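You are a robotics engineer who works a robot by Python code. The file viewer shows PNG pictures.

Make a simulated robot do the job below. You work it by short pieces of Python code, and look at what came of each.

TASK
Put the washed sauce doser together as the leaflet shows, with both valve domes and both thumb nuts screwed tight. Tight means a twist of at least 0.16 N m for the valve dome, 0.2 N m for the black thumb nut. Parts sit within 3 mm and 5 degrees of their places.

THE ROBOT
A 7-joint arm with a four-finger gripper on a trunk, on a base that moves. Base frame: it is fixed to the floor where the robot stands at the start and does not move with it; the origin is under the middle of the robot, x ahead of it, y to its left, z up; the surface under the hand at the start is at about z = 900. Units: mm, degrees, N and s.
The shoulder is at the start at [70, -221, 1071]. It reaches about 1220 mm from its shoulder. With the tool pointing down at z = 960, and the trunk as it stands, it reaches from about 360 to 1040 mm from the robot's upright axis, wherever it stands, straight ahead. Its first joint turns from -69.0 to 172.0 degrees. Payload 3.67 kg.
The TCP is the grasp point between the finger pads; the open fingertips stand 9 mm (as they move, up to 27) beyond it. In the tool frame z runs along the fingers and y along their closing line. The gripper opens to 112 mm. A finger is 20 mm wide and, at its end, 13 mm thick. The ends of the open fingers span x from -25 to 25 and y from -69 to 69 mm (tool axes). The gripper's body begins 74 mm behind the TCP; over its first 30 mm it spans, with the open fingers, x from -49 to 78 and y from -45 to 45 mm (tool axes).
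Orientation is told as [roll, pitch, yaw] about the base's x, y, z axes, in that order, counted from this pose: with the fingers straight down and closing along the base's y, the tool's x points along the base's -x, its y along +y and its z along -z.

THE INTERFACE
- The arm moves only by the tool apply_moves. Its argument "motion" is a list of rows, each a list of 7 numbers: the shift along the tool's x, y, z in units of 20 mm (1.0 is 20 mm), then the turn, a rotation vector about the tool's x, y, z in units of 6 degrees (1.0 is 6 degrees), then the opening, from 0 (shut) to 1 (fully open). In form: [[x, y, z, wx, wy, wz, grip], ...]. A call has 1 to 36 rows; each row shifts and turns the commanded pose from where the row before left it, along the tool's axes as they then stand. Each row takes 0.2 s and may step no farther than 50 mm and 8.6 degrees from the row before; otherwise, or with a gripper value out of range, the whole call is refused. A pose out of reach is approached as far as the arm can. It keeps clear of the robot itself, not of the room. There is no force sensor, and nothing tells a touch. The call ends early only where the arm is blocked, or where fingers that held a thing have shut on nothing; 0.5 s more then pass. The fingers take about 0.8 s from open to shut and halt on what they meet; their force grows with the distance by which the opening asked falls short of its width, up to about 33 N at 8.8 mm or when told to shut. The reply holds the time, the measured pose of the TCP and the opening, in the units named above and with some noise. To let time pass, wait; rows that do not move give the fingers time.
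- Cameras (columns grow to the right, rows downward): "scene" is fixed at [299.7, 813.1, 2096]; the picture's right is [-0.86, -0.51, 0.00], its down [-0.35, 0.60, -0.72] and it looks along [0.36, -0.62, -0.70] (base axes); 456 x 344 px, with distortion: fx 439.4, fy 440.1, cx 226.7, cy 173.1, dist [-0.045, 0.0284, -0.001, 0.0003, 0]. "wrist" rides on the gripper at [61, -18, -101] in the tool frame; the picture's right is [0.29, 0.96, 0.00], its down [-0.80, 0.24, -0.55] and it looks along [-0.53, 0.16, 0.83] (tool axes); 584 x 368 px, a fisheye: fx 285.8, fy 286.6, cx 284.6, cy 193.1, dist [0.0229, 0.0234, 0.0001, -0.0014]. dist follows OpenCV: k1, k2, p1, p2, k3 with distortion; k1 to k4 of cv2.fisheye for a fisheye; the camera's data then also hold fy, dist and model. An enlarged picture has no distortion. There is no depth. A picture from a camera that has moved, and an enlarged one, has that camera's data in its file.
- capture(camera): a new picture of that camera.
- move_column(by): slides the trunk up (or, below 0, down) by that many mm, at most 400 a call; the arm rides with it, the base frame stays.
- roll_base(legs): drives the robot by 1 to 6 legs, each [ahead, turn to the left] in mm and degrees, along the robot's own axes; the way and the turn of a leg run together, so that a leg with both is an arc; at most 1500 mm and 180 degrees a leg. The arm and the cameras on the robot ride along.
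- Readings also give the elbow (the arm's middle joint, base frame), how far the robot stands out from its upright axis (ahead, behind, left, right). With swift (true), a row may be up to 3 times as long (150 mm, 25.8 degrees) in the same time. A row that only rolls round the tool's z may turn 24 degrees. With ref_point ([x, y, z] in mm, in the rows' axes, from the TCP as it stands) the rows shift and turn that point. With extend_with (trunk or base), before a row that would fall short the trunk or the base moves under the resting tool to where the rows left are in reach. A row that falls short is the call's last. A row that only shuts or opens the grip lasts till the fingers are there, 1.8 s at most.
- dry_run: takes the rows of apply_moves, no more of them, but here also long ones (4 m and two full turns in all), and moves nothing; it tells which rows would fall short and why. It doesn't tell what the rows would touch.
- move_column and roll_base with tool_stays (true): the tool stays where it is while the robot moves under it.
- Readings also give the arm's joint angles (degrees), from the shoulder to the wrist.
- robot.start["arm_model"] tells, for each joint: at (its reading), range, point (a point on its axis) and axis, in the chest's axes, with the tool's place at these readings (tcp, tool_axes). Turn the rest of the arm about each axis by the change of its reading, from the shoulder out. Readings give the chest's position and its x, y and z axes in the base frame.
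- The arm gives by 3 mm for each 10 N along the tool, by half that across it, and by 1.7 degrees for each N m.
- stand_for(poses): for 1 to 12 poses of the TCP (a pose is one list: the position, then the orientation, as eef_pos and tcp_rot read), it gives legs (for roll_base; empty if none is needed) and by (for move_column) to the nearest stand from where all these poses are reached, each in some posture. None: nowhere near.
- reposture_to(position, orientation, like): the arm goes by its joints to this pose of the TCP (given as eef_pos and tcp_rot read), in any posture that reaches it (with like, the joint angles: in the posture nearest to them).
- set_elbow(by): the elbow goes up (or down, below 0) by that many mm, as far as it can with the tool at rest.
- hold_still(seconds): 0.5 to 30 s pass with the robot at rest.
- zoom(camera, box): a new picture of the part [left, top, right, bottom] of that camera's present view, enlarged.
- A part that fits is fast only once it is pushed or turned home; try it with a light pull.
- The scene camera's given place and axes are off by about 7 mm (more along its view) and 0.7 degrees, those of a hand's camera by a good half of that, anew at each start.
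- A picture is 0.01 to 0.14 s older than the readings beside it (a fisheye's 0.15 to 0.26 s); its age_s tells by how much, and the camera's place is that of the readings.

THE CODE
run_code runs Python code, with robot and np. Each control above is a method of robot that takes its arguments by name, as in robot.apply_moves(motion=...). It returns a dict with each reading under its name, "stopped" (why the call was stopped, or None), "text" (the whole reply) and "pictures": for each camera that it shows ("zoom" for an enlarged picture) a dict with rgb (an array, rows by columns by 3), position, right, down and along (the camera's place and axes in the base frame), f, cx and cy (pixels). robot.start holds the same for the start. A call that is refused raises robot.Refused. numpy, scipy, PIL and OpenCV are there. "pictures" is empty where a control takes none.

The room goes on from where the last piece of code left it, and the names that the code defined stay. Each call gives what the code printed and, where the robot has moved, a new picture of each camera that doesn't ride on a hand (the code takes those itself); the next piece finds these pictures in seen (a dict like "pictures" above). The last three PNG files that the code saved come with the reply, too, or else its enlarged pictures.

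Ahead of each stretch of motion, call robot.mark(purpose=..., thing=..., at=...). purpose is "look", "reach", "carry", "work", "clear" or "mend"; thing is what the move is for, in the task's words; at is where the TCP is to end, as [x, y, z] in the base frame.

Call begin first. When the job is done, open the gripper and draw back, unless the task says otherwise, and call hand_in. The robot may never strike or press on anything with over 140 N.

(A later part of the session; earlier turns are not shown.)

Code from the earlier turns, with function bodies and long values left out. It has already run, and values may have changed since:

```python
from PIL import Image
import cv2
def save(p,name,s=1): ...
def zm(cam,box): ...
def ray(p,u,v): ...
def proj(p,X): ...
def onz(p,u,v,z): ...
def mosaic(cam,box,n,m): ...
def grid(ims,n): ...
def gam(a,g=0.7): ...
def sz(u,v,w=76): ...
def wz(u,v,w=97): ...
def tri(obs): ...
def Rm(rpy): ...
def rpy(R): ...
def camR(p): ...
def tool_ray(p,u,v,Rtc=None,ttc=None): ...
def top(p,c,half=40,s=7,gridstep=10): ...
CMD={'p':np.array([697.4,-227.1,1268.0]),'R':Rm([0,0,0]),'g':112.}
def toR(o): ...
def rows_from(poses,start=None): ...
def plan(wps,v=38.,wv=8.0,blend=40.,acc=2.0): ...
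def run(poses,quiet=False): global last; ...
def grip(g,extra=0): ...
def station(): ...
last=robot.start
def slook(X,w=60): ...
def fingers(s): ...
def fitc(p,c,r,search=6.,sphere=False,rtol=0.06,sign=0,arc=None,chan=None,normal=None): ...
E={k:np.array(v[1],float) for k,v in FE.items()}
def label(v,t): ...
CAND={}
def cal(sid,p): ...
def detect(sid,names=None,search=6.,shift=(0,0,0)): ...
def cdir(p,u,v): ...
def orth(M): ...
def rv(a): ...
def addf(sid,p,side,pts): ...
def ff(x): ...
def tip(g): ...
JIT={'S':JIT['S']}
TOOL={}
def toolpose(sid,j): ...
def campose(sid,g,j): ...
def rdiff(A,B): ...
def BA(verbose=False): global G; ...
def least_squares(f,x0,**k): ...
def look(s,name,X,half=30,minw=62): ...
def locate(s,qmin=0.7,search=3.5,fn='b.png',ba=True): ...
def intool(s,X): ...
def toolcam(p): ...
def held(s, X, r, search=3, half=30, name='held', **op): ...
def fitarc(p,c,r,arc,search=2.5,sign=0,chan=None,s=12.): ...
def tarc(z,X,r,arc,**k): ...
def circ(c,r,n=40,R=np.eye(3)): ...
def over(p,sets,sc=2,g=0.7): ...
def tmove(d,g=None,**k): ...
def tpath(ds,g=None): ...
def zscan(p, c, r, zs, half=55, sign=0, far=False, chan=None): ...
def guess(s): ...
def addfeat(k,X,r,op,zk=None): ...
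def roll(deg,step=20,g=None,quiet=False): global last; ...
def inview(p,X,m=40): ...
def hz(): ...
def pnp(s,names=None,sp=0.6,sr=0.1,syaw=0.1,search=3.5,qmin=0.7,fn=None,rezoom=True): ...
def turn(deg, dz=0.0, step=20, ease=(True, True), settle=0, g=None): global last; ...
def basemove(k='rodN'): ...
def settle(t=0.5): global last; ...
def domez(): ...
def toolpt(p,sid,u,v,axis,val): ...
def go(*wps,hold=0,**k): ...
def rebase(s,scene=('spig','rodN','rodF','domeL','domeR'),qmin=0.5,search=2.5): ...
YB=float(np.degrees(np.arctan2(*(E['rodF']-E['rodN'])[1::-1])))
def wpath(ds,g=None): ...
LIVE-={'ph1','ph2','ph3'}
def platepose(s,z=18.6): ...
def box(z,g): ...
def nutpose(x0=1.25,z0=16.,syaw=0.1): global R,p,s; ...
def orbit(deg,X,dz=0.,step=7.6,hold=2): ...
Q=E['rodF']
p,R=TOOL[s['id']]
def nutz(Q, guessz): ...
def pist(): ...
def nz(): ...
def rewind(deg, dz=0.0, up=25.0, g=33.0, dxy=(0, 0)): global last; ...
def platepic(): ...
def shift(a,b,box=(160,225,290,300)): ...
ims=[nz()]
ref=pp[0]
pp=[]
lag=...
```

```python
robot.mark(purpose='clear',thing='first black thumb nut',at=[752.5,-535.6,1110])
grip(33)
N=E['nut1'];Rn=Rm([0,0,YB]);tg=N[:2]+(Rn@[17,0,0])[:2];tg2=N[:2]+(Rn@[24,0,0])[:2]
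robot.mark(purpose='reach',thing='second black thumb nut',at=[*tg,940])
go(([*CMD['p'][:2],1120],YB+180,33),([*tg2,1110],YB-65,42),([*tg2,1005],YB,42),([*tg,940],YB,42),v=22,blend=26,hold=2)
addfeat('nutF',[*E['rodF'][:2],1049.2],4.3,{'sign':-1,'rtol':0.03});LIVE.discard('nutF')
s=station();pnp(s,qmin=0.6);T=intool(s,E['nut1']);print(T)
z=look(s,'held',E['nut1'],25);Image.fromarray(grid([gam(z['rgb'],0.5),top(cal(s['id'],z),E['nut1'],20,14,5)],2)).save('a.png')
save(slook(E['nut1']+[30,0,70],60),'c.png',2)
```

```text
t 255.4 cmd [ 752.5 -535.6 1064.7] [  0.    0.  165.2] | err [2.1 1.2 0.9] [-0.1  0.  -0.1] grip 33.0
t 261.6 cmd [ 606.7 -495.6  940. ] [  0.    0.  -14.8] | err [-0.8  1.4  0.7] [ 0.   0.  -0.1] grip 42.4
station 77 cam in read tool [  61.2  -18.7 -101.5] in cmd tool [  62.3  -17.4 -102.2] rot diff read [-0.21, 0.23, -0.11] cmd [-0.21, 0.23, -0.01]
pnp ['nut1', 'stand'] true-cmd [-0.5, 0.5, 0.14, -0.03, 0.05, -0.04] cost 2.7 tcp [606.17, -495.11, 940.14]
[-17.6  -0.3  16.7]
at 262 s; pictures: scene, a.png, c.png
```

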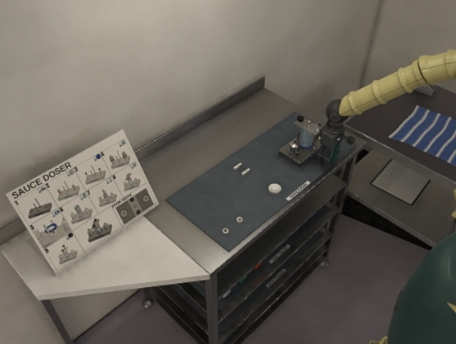

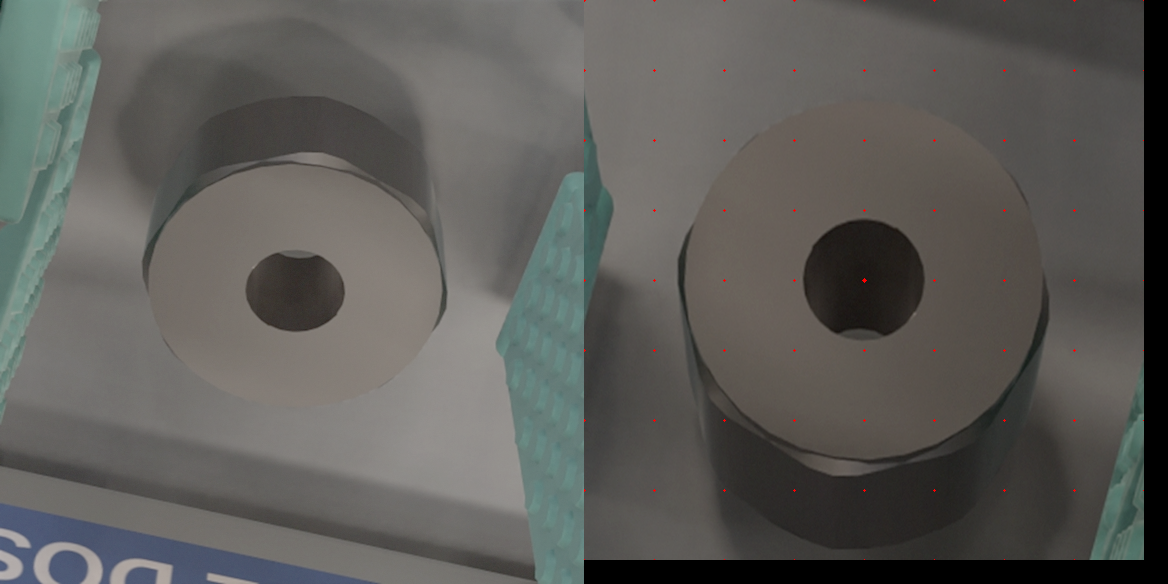

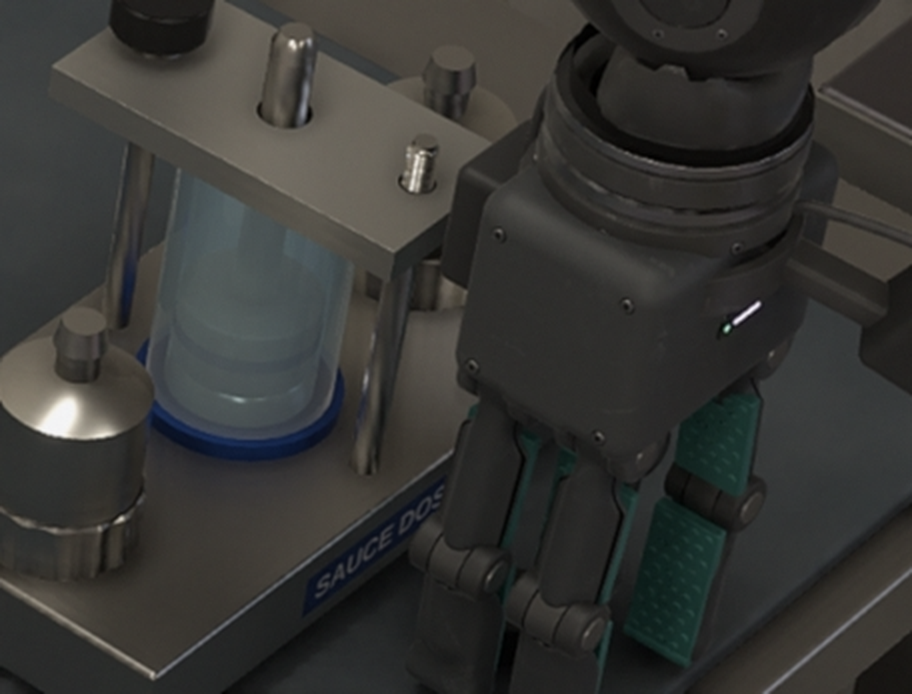

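```python
LIVE.discard('nut1')
tpath([[-0.5,-0.2,0.4]],34);grip(0)
s=station();C,C2,f=held(s,[-17.2,0,16.2],4.29,sign=-1,rtol=0.04)
assert 22<last['grip_width']<29 and abs(C[0]+17)<3
Q=E['rodN'];tg=Q[:2]-(Rn@[C[0],C[1],0])[:2]-[0.9,-0.2]
robot.mark(purpose='carry',thing='second black thumb nut',at=[*tg,1070])
p0=CMD['p'][:2]+(Rn@[6,0,0])[:2]
go(([*p0,1115],YB),([*tg,1115],YB),([*tg,1084.5],YB),v=24,blend=24,hold=3)
LIVE.add('ptop')
C=nutpose(C[0],16.2);NB=np.array([C[0],C[1],33.4]);print('nut - rod',p+R@NB-E['rodN'])
save(s['w'],'a.png',2)
Image.fromarray(over(cal('S',slook(E['rodN'],24)),[circ(p+R@C,13,24),circ(p+R@(C+[0,0,12]),13,24)],g=.55)).save('c.png')
```

```text
t 262.3 cmd [ 607.1 -495.9  939.6] [  0.    0.  -14.8] | err [-0.7  1.7 -1.8] [ 0.1  0.  -0.1] grip 34.5
t 263.1 cmd [ 607.1 -495.9  939.6] [  0.    0.  -14.8] | err [-0.9  1.6 -1.4] [ 0.1  0.1 -0.1] grip 26.5
station 78 cam in read tool [  62.   -19.8 -102.8] in cmd tool [  63.2  -18.5 -101.5] rot diff read [-0.07, 0.13, -0.14] cmd [-0.17, 0.23, -0.04]
held [-16.99, -0.19, 16.2] r 4.31 q 0.92 by size [-16.58, -0.28, 15.6]
t 266.4 cmd [ 654.9 -509.5 1084.5] [  0.    0.  -14.8] | err [-0.9  1.   0.3] [ 0.1  0.1 -0.1] grip 26.5
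station 79 cam in read tool [  61.4  -18.1 -101. ] in cmd tool [  62.4  -17.4 -101.4] rot diff read [-0.0, 0.12, -0.14] cmd [-0.1, 0.22, -0.04]
pnp ['domeR', 'ptop', 'sr1', 'sr2', 'stand'] true-cmd [-0.86, 0.94, -0.22, 0.1, 0.1, -0.06] cost 2.1 tcp [654.0, -508.56, 1084.28]
held [-16.98, -0.16, 16.2] r 4.32 q 0.84 by size [-16.45, -0.28, 15.4]
nut - rod [-1.8  1.2  4.4]
at 266 s; pictures: scene, a.png, c.png
```

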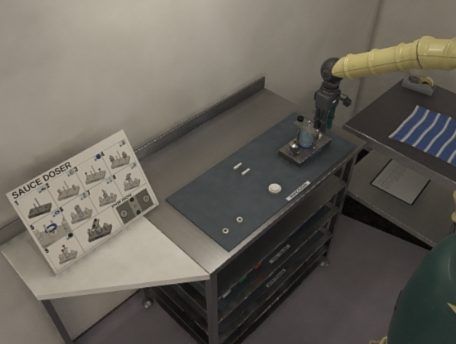

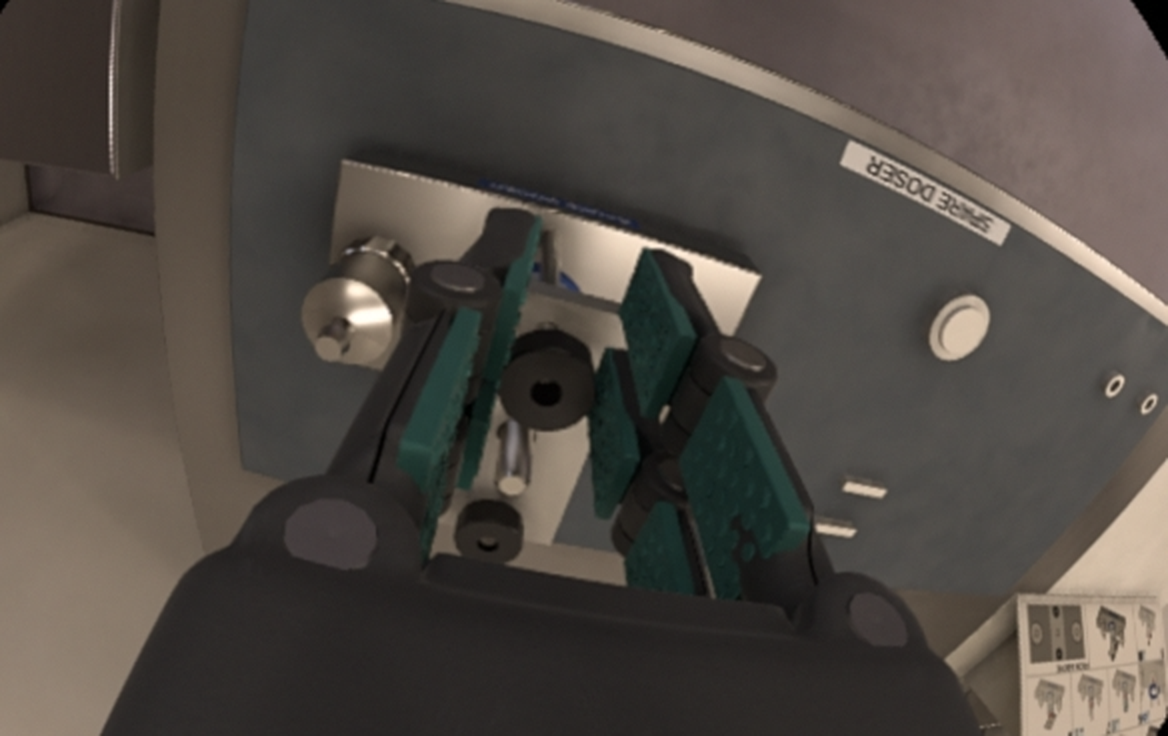

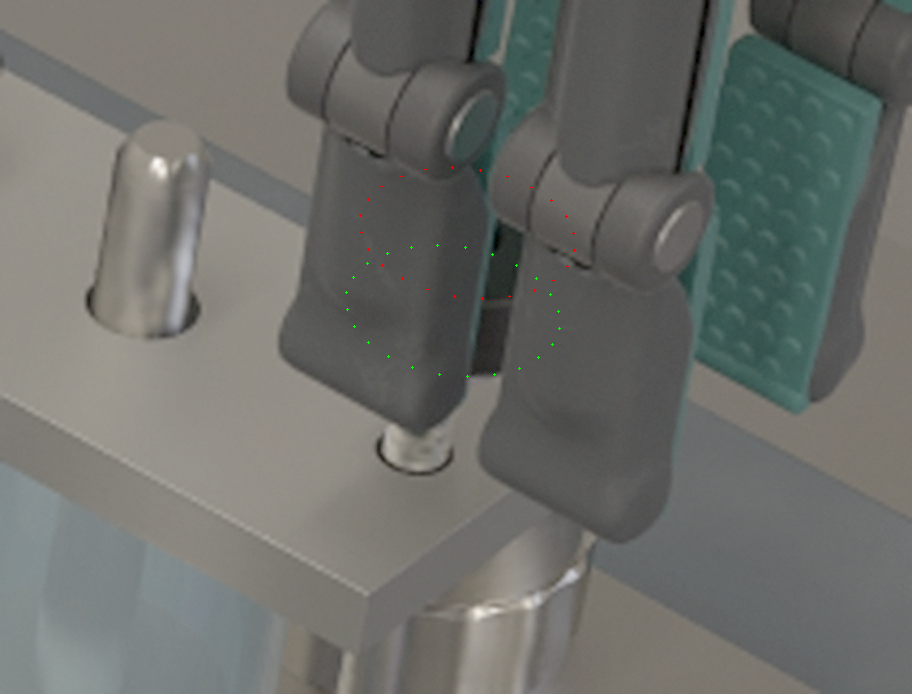

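```python
wpath([[0.9,-0.5,-1.5],[1.6,-1.0,-3],[1.6,-1.0,-3],[1.6,-1.0,-3]])
C=nutpose(-17,16.2);d=p+R@NB-E['rodN'];print('nut - rod',d)
assert np.hypot(*d[:2])<1.6
c=-d[:2]*0.75
wpath([[*c,-0.8],[*c,-2.5],[*c,-4.5],[*c,-7],[*c,-7],[*c,-7]])
C=nutpose(-17,16.2);d=p+R@NB-E['rodN'];print('nut - rod',d)
if JIT[s['id']][2]<1.8 and abs(C[0]+17)<0.8:
    c=-d[:2]*0.5;dz=1068.0-CMD['p'][2]
    wpath([[*c,dz*0.4],[*c,dz*0.8],[*c,dz],[*c,dz],[*c,dz]])
    C=nutpose(-17,16.2);print('nut - rod',p+R@NB-E['rodN'])
z=s['z']['held'];Image.fromarray(grid([gam(z['rgb'],0.5),gam(top(cal(s['id'],z),p+R@C,20,14,5))],2)).save('a.png')
```

```text
t 267.3 cmd [ 656.5 -510.5 1081.5] [  0.    0.  -14.8] | err [-0.7  0.4 -0.4] [ 0.1  0.1 -0.1] grip 26.5
station 80 cam in read tool [  61.5  -18.  -102.1] in cmd tool [  62.1  -17.8 -101.8] rot diff read [-0.05, 0.18, -0.15] cmd [-0.15, 0.28, -0.05]
pnp ['domeR', 'ptop', 'sr1', 'sr2', 'stand'] true-cmd [-0.18, 0.31, -0.1, 0.11, 0.11, -0.07] cost 2.0 tcp [656.29, -510.2, 1081.4]
held [-16.96, -0.18, 16.2] r 4.31 q 0.86 by size [-16.56, -0.27, 15.6]
nut - rod [ 0.5 -0.4  1.6]
t 268.6 cmd [ 656.1 -510.2 1074.5] [  0.    0.  -14.8] | err [0.2 0.4 1.6] [ 0.   0.1 -0.1] grip 26.5
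station 81 cam in read tool [  60.9  -18.1 -101.1] in cmd tool [  60.6  -17.6 -102.8] rot diff read [-0.09, 0.19, -0.15] cmd [-0.1, 0.29, -0.05]
pnp ['domeR', 'ptop', 'sr1', 'sr2', 'stand'] true-cmd [0.23, 0.55, 0.71, 0.05, 0.14, -0.11] cost 2.8 tcp [656.35, -509.64, 1075.21]
held [-16.96, -0.18, 16.2] r 4.31 q 0.98 by size [-16.57, -0.27, 15.6]
nut - rod [ 0.5  0.1 -4.6]
t 269.7 cmd [ 655.9 -510.2 1068. ] [  0.    0.  -14.8] | err [0.5 0.7 1.6] [ 0.1  0.1 -0.1] grip 26.5
station 82 cam in read tool [  62.   -19.7 -102.8] in cmd tool [  61.5  -18.9 -104.5] rot diff read [0.05, 0.2, -0.21] cmd [-0.05, 0.3, -0.1]
pnp ['domeR', 'ptop', 'sr1', 'sr2', 'stand'] true-cmd [0.01, 0.38, 2.52, 0.06, 0.17, -0.06] cost 2.5 tcp [655.89, -509.85, 1070.52]
held [-16.81, -0.06, 16.2] r 4.31 q 0.82 by size [-16.4, -0.15, 15.59]
nut - rod [ 0.  -0.1 -9.3]
at 270 s; pictures: scene, a.png
```

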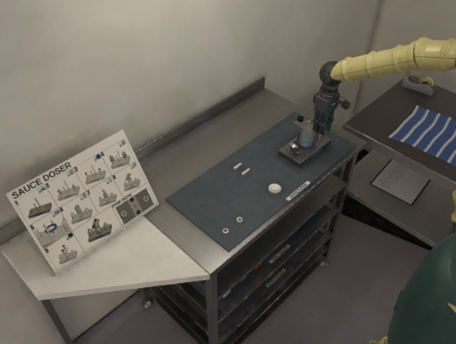

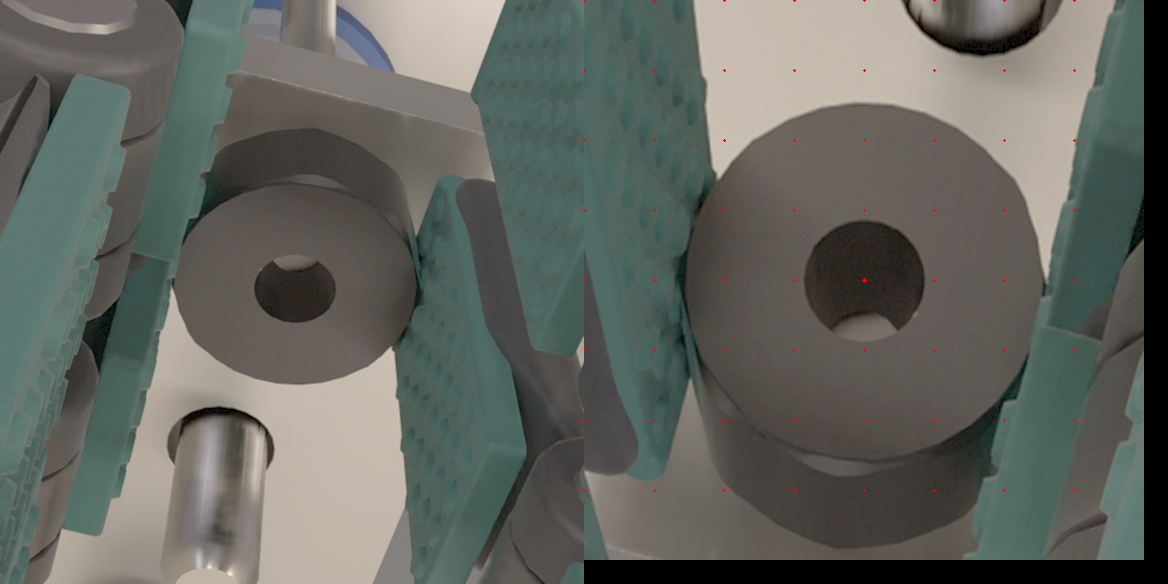

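```python
def rewind(deg,dz=0.,up=25.,g=33.,dxy=(0,0)):
    global last
    o=g/112;mid=deg-16;n=int(np.ceil(mid/23));Rn=CMD['R']@rv([0,0,-deg]);d=CMD['R'].T@np.array([*dxy,0])/40;d=[float(d[0]),float(d[1])]
    rows=[[0,0,0,0,0,0,o],[*d,-up/40,0,0,0,o],[*d,-up/40,0,0,-8/6,o]]+[[0,0,0,0,0,-mid/n/6,o]]*n+[[0,0,(up-dz)*0.4/20,0,0,-8/6,o],[0,0,(up-dz)*0.42/20,0,0,0,o],[0,0,(up-dz)*0.18/20,0,0,0,o]]
    last=robot.apply_moves(motion=rows);CMD.update(R=Rn,g=g,p=CMD['p']+[*dxy,dz])
    if last['stopped']: print(last['text']);raise RuntimeError('stopped')
    e=np.array(last['eef_pos'])-CMD['p'];print('rewound t',last['time'],'yaw',rpy(Rn)[2].round(1),'pos',last['eef_pos'],'q7',last['joint angles'][6]);assert np.abs(e).max()<3.8
Q=E['rodN']
robot.mark(purpose='work',thing='second black thumb nut',at=[Q[0],Q[1],1065])
orbit(11,np.array([-16.8,0,0]),hold=0)
rewind(191,dz=1.7,g=35,dxy=Q[:2]+[-0.6,-0.1]-CMD['p'][:2])
settle();s=station();pnp(s,qmin=0.6);p,R=TOOL[s['id']];Y=nutz(Q,1054)
assert np.hypot(*intool(s,Y)[:2])<1.6
grip(0);C=nutpose(0.,15.3)
Image.fromarray(nz()).save('a.png')
```

```text
t 270.5 cmd [ 657.  -507.2 1068. ] [  0.    0.  -25.8] | err [0.8 1.  3.9] [ 0.1 -0.1 -0. ] grip 26.5
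rewound t 273.8 yaw 165.2 pos [671.8, -513.5, 1071.9] q7 -147.4
station 83 cam in read tool [  61.6  -18.3 -100.6] in cmd tool [  61.8  -19.6 -102.9] rot diff read [0.03, 0.24, -0.09] cmd [-0.07, 0.04, -0.09]
pnp ['domeL', 'domeR', 'rodF', 'stand'] true-cmd [1.37, 0.57, 1.06, 0.07, 0.12, 0.01] cost 4.3 tcp [672.91, -513.76, 1070.76]
arc r 4.3 [-0.58, 0.66, 16.76] q 0.92
nut top [ 672.1 -514.2 1054. ] in tool [-0.6  0.7 16.8]
t 275.1 cmd [ 671.5 -514.3 1069.7] [  0.    0.  165.2] | err [0.4 1.2 2.2] [ 0.1 -0.2 -0. ] grip 24.5
station 84 cam in read tool [  61.1  -17.7 -101.3] in cmd tool [  61.5  -19.2 -103.3] rot diff read [-0.02, 0.2, -0.12] cmd [-0.12, 0.0, -0.12]
pnp ['domeL', 'domeR', 'ptop', 'rodF', 'stand'] true-cmd [0.86, 0.07, 1.52, 0.04, 0.14, 0.02] cost 3.8 tcp [672.4, -514.26, 1071.22]
held [0.66, -0.28, 15.3] r 4.23 q 0.77 by size [-0.21, -0.03, 16.95]
at 275 s; pictures: scene, a.png
```

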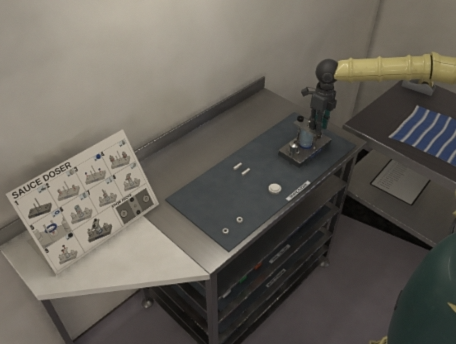

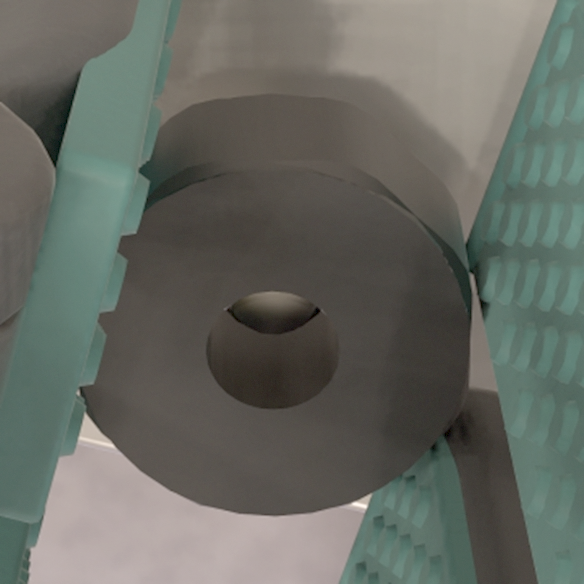

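```python
LIVE.discard('ptop')
lag=turn(360,dz=1.8,step=22,settle=3)
C=nutpose(0.,16.8,syaw=1);Y=nutz(Q,1053);pist()
assert lag<0.35 and Y[2]<1053.4
for k in range(2):
    rewind(360,dz=-0.2);grip(0)
    lag=turn(360,dz=1.5,step=22,settle=3*k)
    assert lag<0.35
C=nutpose(0.,16,syaw=1);Y=nutz(Q,1050.3);pist()
Image.fromarray(nz()).save('a.png')
```

```text
t 279.4 yaw 165.2 pos [ 670.9 -514.4 1069.8] err [-0.6 -0.1  1.9] lag -0.11 grip 24.5 q7 136.9
station 85 cam in read tool [  62.1  -16.9 -101.6] in cmd tool [  60.8  -17.5 -103.6] rot diff read [-0.1, 0.06, -0.12] cmd [-0.31, 0.46, -0.02]
pnp ['domeL', 'domeR', 'rodF', 'stand'] true-cmd [0.67, 0.2, 2.07, -0.21, -0.23, -0.06] cost 4.3 tcp [672.22, -514.13, 1069.97]
held [-0.19, 0.03, 16.8] r 4.21 q 0.86 by size [-1.41, 0.38, 19.11]
arc r 4.3 [-0.15, 0.03, 16.97] q 0.87
nut top [ 672.1 -514.2 1053. ] in tool [-0.1  0.  17. ]
piston rod moved [0.04, 0.03, 0.0] 0.87
rewound t 284.3 yaw 165.2 pos [671.6, -513.8, 1068.4] q7 -146.7
t 284.9 cmd [ 671.5 -514.3 1067.7] [  0.    0.  165.2] | err [0.6 0.2 1.2] [ 0.2 -0.1  0.2] grip 24.3
t 288.9 yaw 165.2 pos [ 671.3 -514.4 1067.8] err [-0.3 -0.1  1.6] lag -0.1 grip 24.3 q7 137.4
rewound t 293.7 yaw 165.2 pos [673.2, -513.8, 1065.2] q7 -146.6
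t 294.6 cmd [ 671.5 -514.3 1066. ] [  0.    0.  165.2] | err [ 0.6  0.9 -0.2] [ 0.1  0.  -0.1] grip 24.3
t 298.9 yaw 165.2 pos [ 672.  -514.1 1064.2] err [ 0.5  0.2 -0.3] lag -0.19 grip 24.3 q7 137.9
station 86 cam in read tool [  61.4  -17.2 -101.9] in cmd tool [  61.6  -18.  -101.4] rot diff read [0.03, 0.21, -0.16] cmd [0.02, 0.41, 0.05]
pnp ['domeL', 'domeR', 'rodF', 'rodN', 'stand'] true-cmd [0.76, 0.02, -0.17, 0.06, -0.19, -0.2] cost 1.7 tcp [672.3, -514.3, 1064.33]
held [-1.46, 0.31, 16.0] r 4.3 q 0.67 by size [-1.37, 0.29, 15.85]
arc r 4.3 [-0.25, -0.01, 14.03] q 0.75
nut top [ 672.1 -514.2 1050.4] in tool [-0.2 -0.  14. ]
piston rod moved [0.05, 0.01, 0.0] 0.87
at 299 s; pictures: scene, a.png
```

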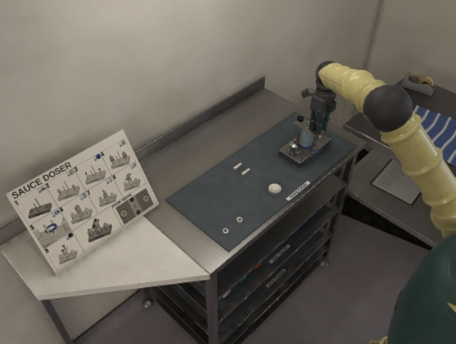

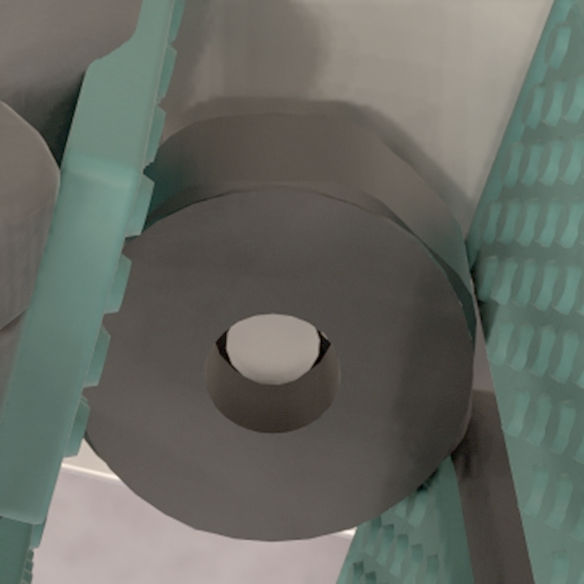

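```python
rewind(360,dz=1.3);grip(0);ims=[nz()];tot=1091
for d in (135,45,45,30,30,25,25,25,25):
    lag=turn(d,dz=d/360*1.25,step=22,settle=2);ims.append(nz());tot+=d
    if lag>0.4: break
print(tot)
C=nutpose(0.,15.3,syaw=1);Y=nutz(Q,1049.5)
Image.fromarray(cv2.resize(grid(ims,4),None,fx=.6,fy=.6)).save('a.png');save(slook(E['gtop'],50),'c.png',2)
```

```text
rewound t 303.8 yaw 165.2 pos [672.9, -513.0, 1067.2] q7 -146.5
t 304.6 cmd [ 671.5 -514.3 1065.8] [  0.    0.  165.2] | err [ 1.   0.3 -0.4] [ 0.   0.2 -0. ] grip 24.2
t 306.7 yaw 30.2 pos [ 671.7 -514.4 1065.4] err [ 0.1 -0.   0. ] lag -0.33 grip 24.2 q7 -28.8
t 308.0 yaw -14.8 pos [ 672.3 -514.5 1065.4] err [ 0.8 -0.1  0.2] lag 0.05 grip 24.2 q7 5.3
t 309.3 yaw -59.8 pos [ 672.2 -514.5 1065.7] err [ 0.7 -0.2  0.7] lag 0.09 grip 24.2 q7 37.7
t 310.4 yaw -89.8 pos [ 672.3 -514.9 1065.2] err [ 0.8 -0.6  0.2] lag -0.05 grip 24.2 q7 59.4
t 311.5 yaw -119.8 pos [ 671.6 -514.3 1064.9] err [ 0.1 -0.   0.1] lag -0.09 grip 24.2 q7 80.8
t 312.6 yaw -144.8 pos [ 671.6 -513.4 1065.2] err [0.  0.9 0.4] lag -0.16 grip 24.2 q7 99.4
t 313.7 yaw -169.8 pos [ 671.3 -513.5 1064.8] err [-0.2  0.8  0.2] lag 0.01 grip 24.2 q7 118.4
t 315.0 yaw 165.2 pos [ 671.9 -513.6 1064.5] err [ 0.4  0.7 -0.1] lag 0.1 grip 24.2 q7 138.5
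t 316.0 yaw 140.2 pos [ 672.5 -514.1 1064.6] err [1.  0.3 0.1] lag 0.64 grip 24.2 q7 159.1
1476
station 87 cam in read tool [  62.6  -17.9 -102.6] in cmd tool [  62.4  -19.2 -102.1] rot diff read [-0.12, 0.15, -0.22] cmd [-0.12, 0.15, -0.82]
pnp ['domeL', 'rodF', 'rodN', 'stand'] true-cmd [0.65, 0.13, 0.25, 0.01, 0.02, 0.8] cost 1.4 tcp [672.19, -514.2, 1064.72]
held [0.12, -0.04, 15.3] r 4.31 q 0.49 by size [0.39, -0.12, 14.79]
arc r 4.3 [0.16, -0.02, 15.22] q 0.72
nut top [ 672.2 -514.2 1049.2] in tool [-0.   0.  15.6]
at 316 s; pictures: scene, a.png, c.png
```

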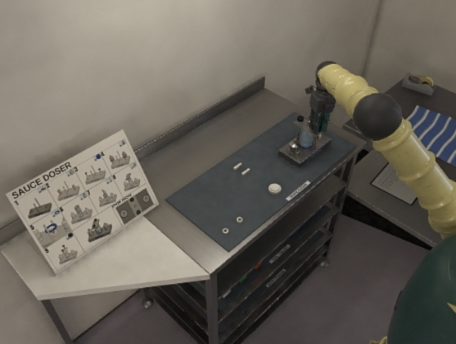

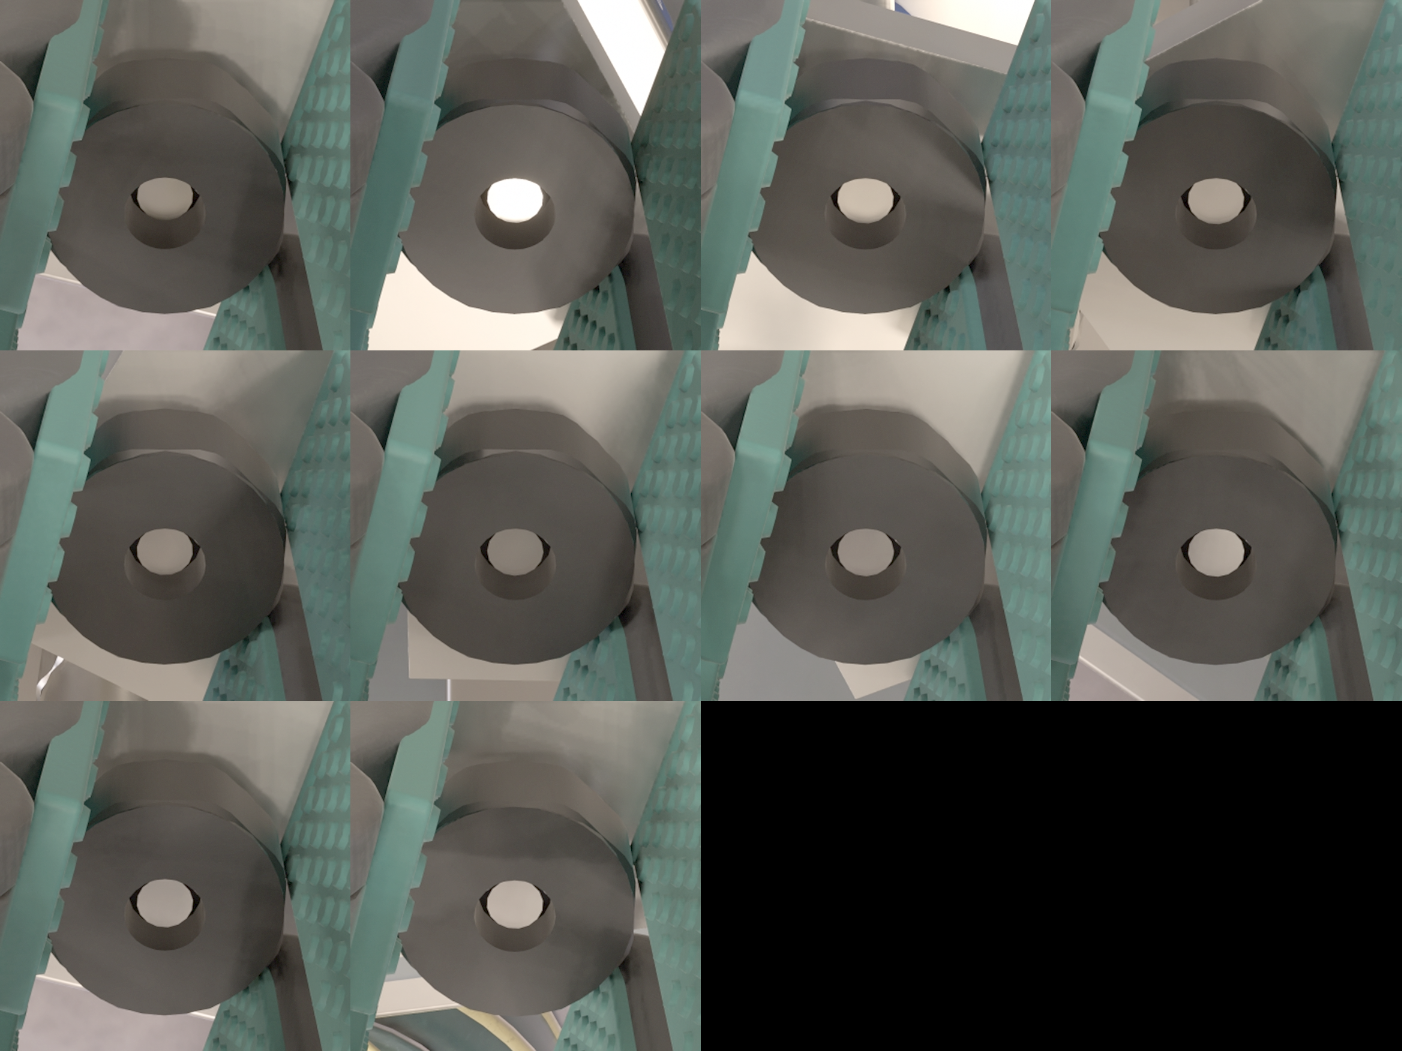

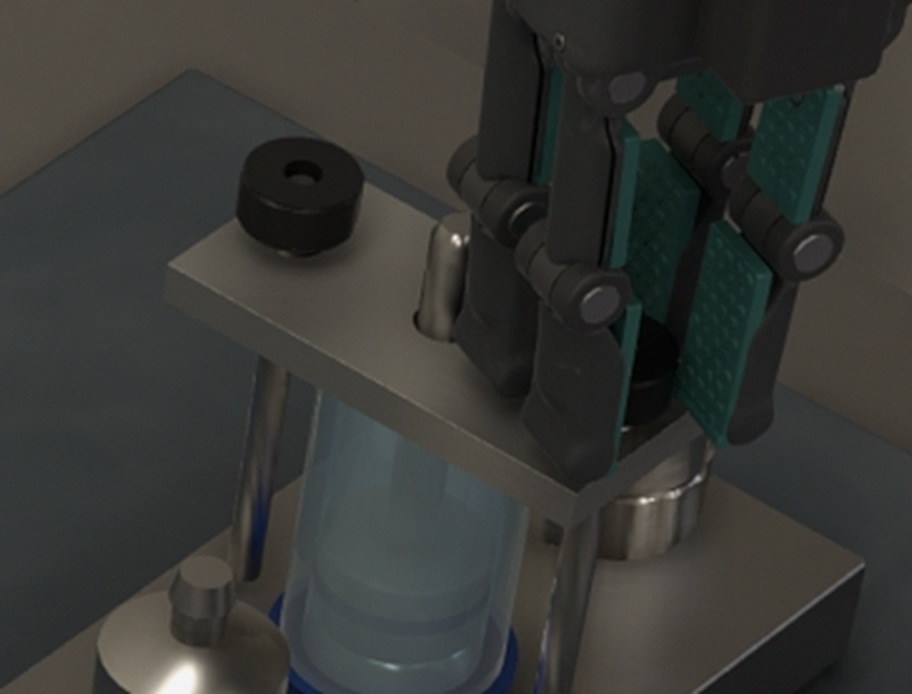

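```python
lag=turn(4,settle=3);ims.append(nz())
C=nutpose(0.,15.3,syaw=1)
Image.fromarray(grid(ims[-3:],3)).save('a.png')
```

```text
t 317.1 yaw 136.2 pos [ 672.1 -513.3 1064.7] err [0.6 1.  0.2] lag 0.64 grip 24.2 q7 162.4
station 88 cam in read tool [  61.1  -18.5 -102.7] in cmd tool [  60.8  -19.9 -102.2] rot diff read [-0.14, 0.25, -0.22] cmd [-0.13, 0.25, -0.81]
pnp ['domeL', 'domeR', 'rodF', 'rodN', 'sr1', 'stand'] true-cmd [0.64, 0.14, 0.28, -0.07, -0.02, 0.8] cost 3.3 tcp [672.18, -514.18, 1064.75]
held [0.11, -0.06, 15.3] r 4.3 q 0.46 by size [0.3, -0.11, 14.94]
at 317 s; pictures: scene, a.png
```

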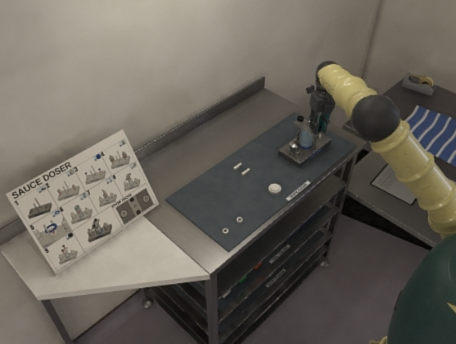

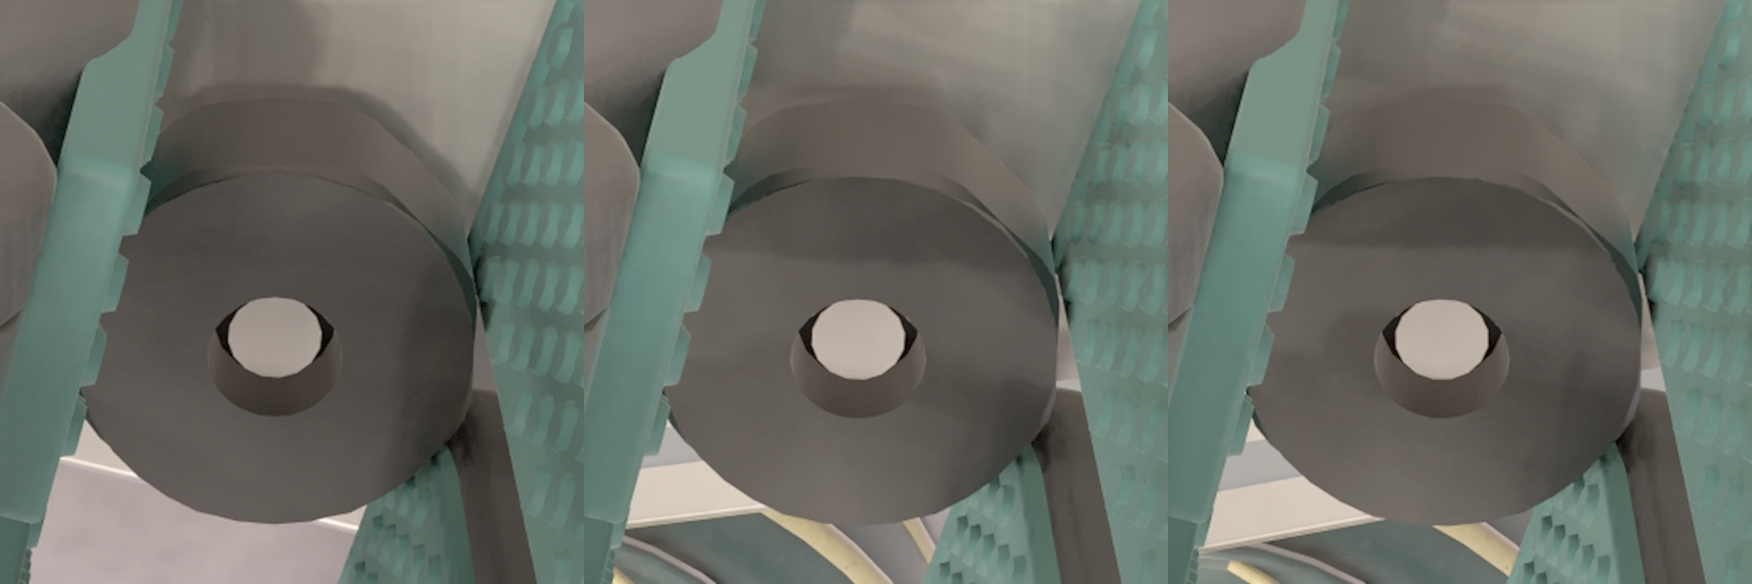

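```python
robot.mark(purpose='clear',thing='second black thumb nut',at=[671.5,-514.3,1110])
grip(33)
Q=E['rodF'];tg=Q[:2]+[-1.1,0.1]
robot.mark(purpose='reach',thing='first black thumb nut',at=[Q[0],Q[1],1065])
y0=rpy(CMD['R'])[2]
go(([*CMD['p'][:2],1115],y0,33),([*tg,1115],YB-90,34),([*tg,1064.8],YB-90,34),v=20,blend=18,hold=2)
s=station();pnp(s,qmin=0.6);p,R=TOOL[s['id']];Y=nutz(Q,1049.3)
assert np.hypot(*intool(s,Y)[:2])<1.8
robot.mark(purpose='work',thing='first black thumb nut',at=[Q[0],Q[1],1065])
grip(0);ims=[nz()]
for d in (16,8,8,8,8):
    lag=turn(d,settle=3);ims.append(nz())
    if lag>0.55: break
C=nutpose(0.,15.3,syaw=1);Y=nutz(Q,1049.3)
Image.fromarray(grid(ims,3)).save('a.png')
```

```text
t 317.8 cmd [ 671.5 -514.3 1064.5] [  0.    0.  136.2] | err [-0.   1.9  1.3] [0.  0.1 0.2] grip 33.2
t 322.4 cmd [ 752.3 -535.6 1064.8] [   0.     0.  -104.8] | err [1.  0.2 1.6] [ 0.1  0.2 -0.1] grip 33.2
station 89 cam in read tool [ 61.4 -17.9 -99.5] in cmd tool [  61.6  -17.1 -101.3] rot diff read [-0.05, 0.16, -0.06] cmd [-0.15, 0.36, 0.04]
pnp ['domeL', 'rodF', 'rodN'] true-cmd [1.13, -0.54, 0.64, 0.18, -0.12, -0.05] cost 1.2 tcp [753.4, -536.13, 1065.44]
arc r 4.3 [0.36, -0.16, 16.14] q 0.58
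nut top [ 753.4 -535.7 1049.3] in tool [ 0.4 -0.2 16.1]
t 323.0 cmd [ 752.3 -535.6 1064.8] [   0.     0.  -104.8] | err [0.7 0.6 2. ] [ 0.1  0.2 -0.2] grip 24.3
t 324.1 yaw -120.8 pos [ 753.3 -535.7 1065.8] err [ 1.1 -0.1  1. ] lag 0.31 grip 24.0 q7 83.2
t 325.2 yaw -128.8 pos [ 752.8 -535.5 1065.8] err [0.5 0.1 1. ] lag 0.84 grip 24.0 q7 89.1
station 90 cam in read tool [  59.8  -18.5 -102.7] in cmd tool [  60.6  -18.6 -103.1] rot diff read [-0.17, 0.16, -0.21] cmd [-0.26, 0.36, -1.01]
pnp ['domeL', 'rodF'] true-cmd [1.11, 0.02, 0.84, 0.06, -0.24, 1.0] cost 0.7 tcp [753.38, -535.56, 1065.64]
held [0.41, -0.15, 15.3] r 4.28 q 0.46 by size [0.33, -0.13, 15.45]
arc r 4.3 [-0.16, 0.03, 16.34] q 0.67
nut top [ 753.4 -535.7 1049.3] in tool [-0.2  0.  16.3]
at 325 s; pictures: scene, a.png
```

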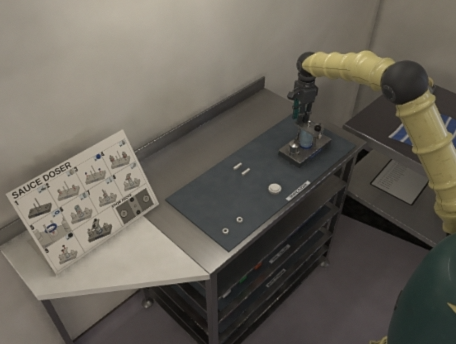

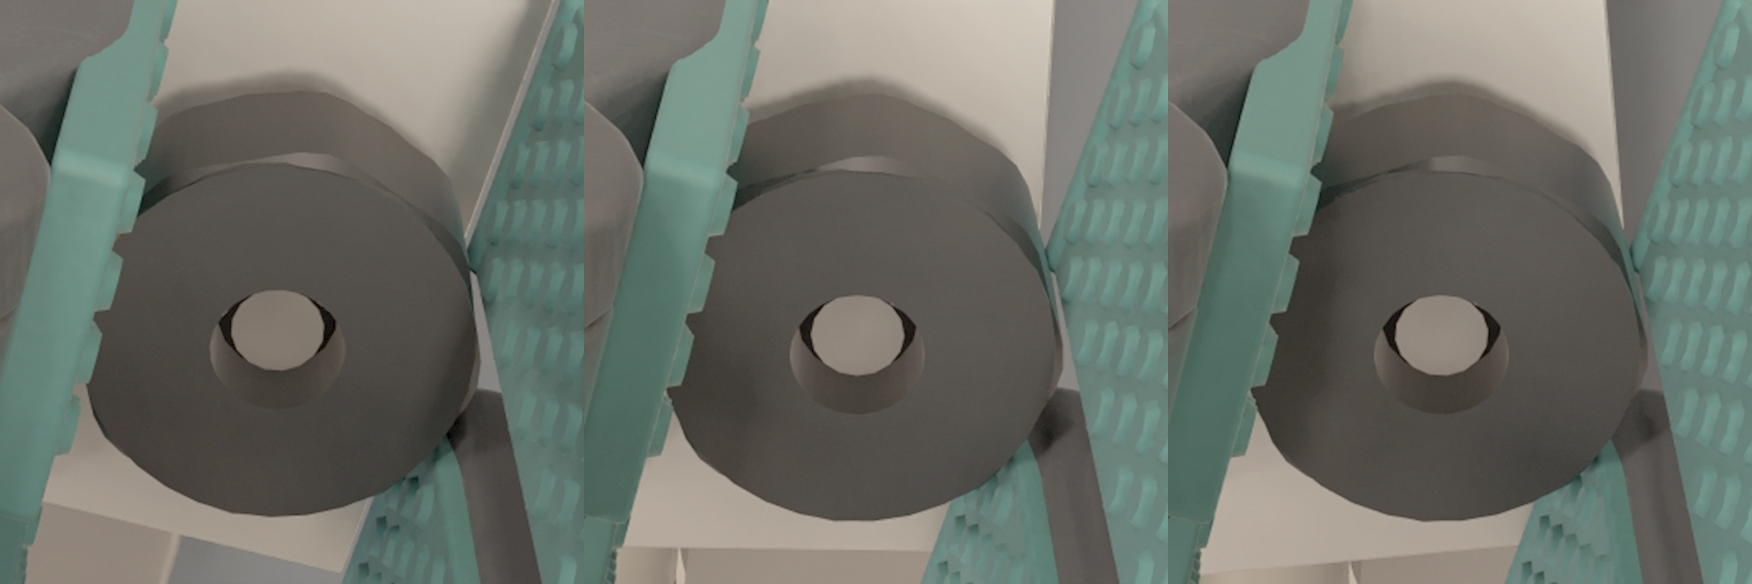

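```python
robot.mark(purpose='clear',thing='sauce doser',at=[690,-500,1260])
grip(31)
y0=rpy(CMD['R'])[2]
go(([*CMD['p'][:2],1150],y0,31),([690,-500,1260],y0,112),v=30,blend=30,hold=2)
s=station();LIVE|={'ptop'};pnp(s,qmin=0.6)
save(slook(E['gtop']-[0,0,30],64),'a.png',2.5)
z=look(s,'all',E['gtop'],130);Image.fromarray(gam(z['rgb'])).resize((1000,1000),Image.LANCZOS).save('b.png')
save(zm('scene',[160,100,360,260]),'c.png',2)
for k in ('sr1','sr2','stand','domeL','domeR','ptop'): print(k,basemove(k).round(2).tolist(),CAND['S',k]['q'].round(2))
```

```text
t 326.0 cmd [ 752.3 -535.6 1064.8] [   0.     0.  -128.8] | err [ 1.2  1.1 -0.3] [-0.1  0.2 -0.1] grip 31.1
t 328.5 cmd [ 690. -500. 1260.] [   0.     0.  -128.8] | err [ 0.   1.6 -0.5] [ 0.  -0.1 -0.2] grip 112.2
station 91 cam in read tool [  61.4  -18.3 -101.1] in cmd tool [  62.9  -19.1 -100.5] rot diff read [-0.19, 0.04, -0.07] cmd [-0.19, -0.06, 0.13]
pnp ['domeL', 'domeR', 'ptop', 'rodF', 'rodN'] true-cmd [0.33, 1.4, 0.05, -0.12, -0.09, -0.2] cost 9.4 tcp [690.33, -498.6, 1260.05]
sr1 [0.1, 0.45] 1.0
sr2 [0.14, 0.43] 1.0
stand [0.06, 0.3] 0.97
domeL [-0.14, 0.21] 0.63
domeR [-0.16, 0.08] 0.64
ptop [0.18, 0.44] 0.56
at 329 s; pictures: scene, a.png, b.png, c.png
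```

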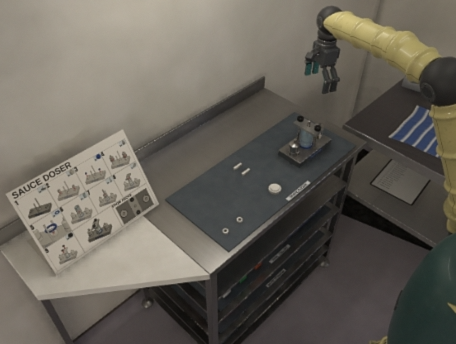

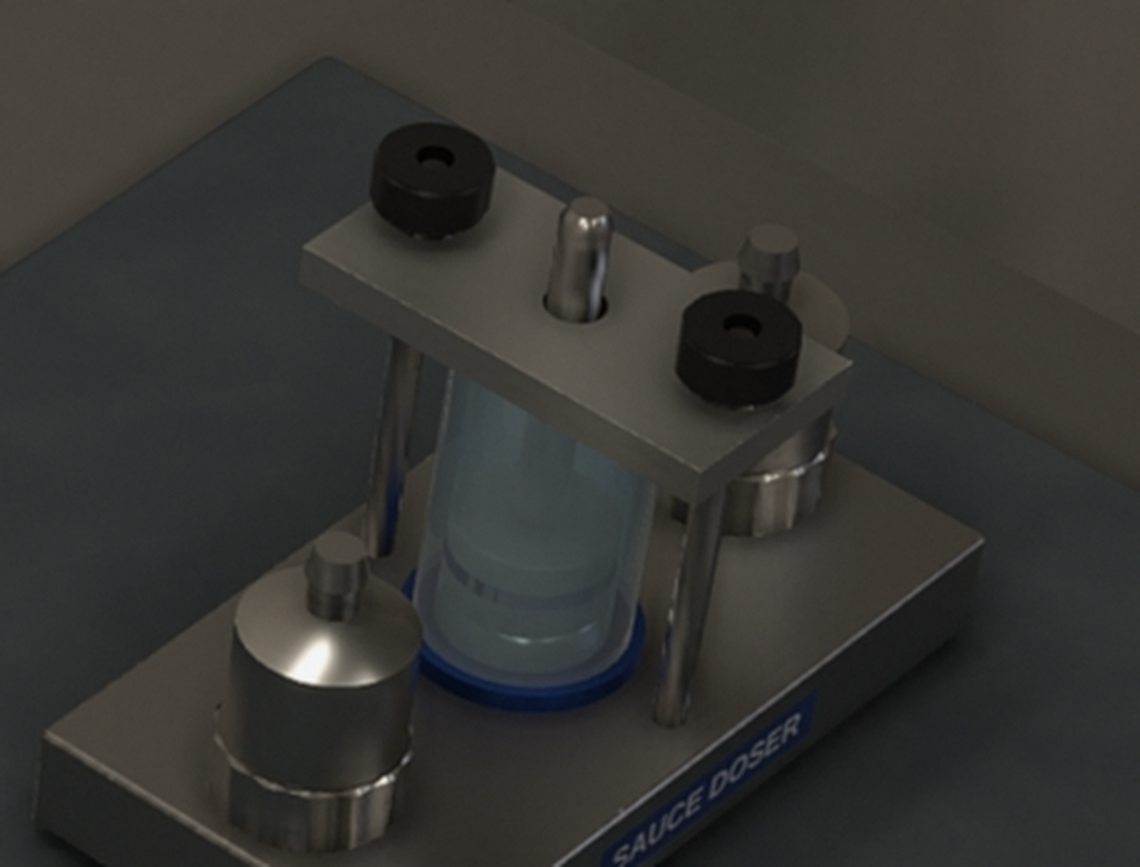

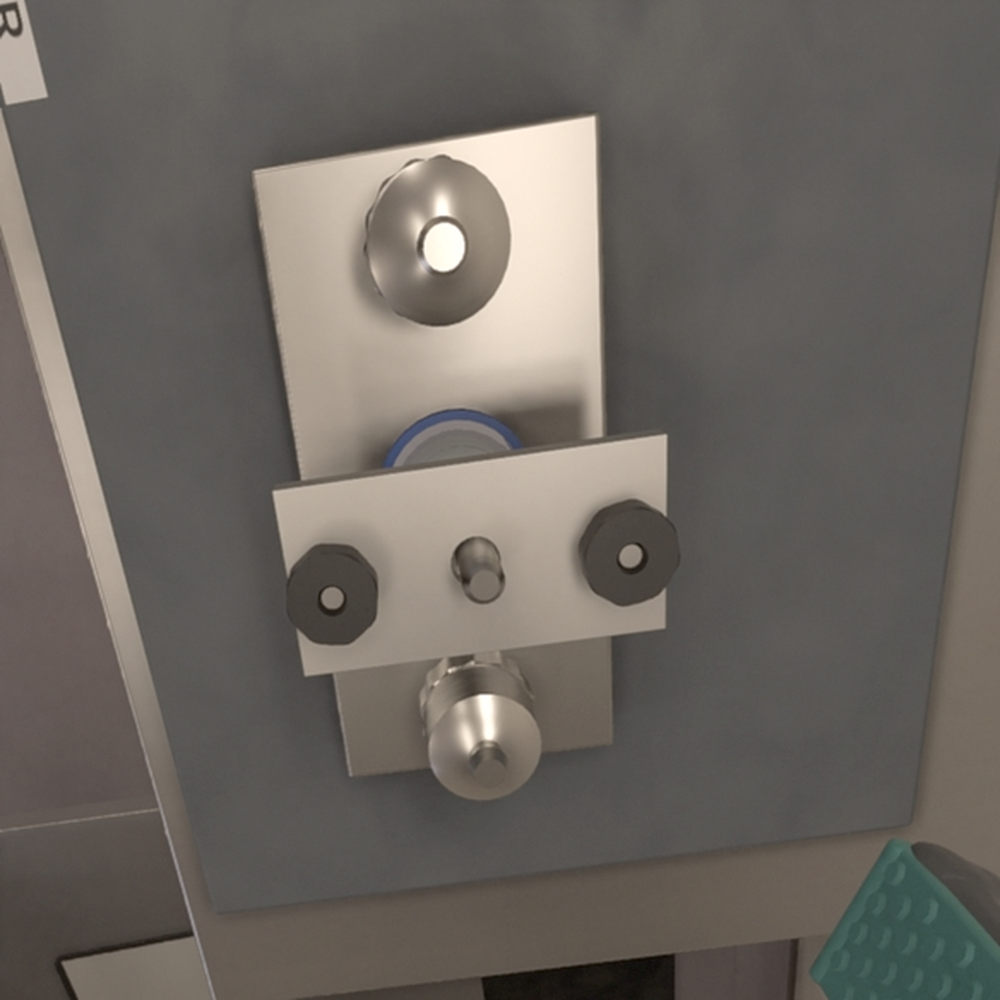

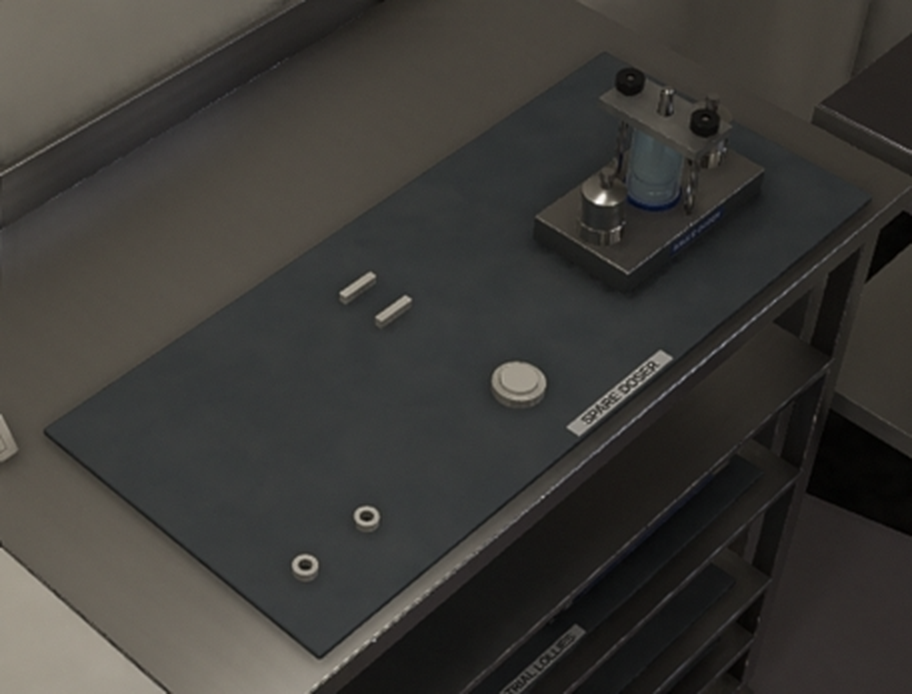

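Request:
hand_in()

```text
Handed in.
```

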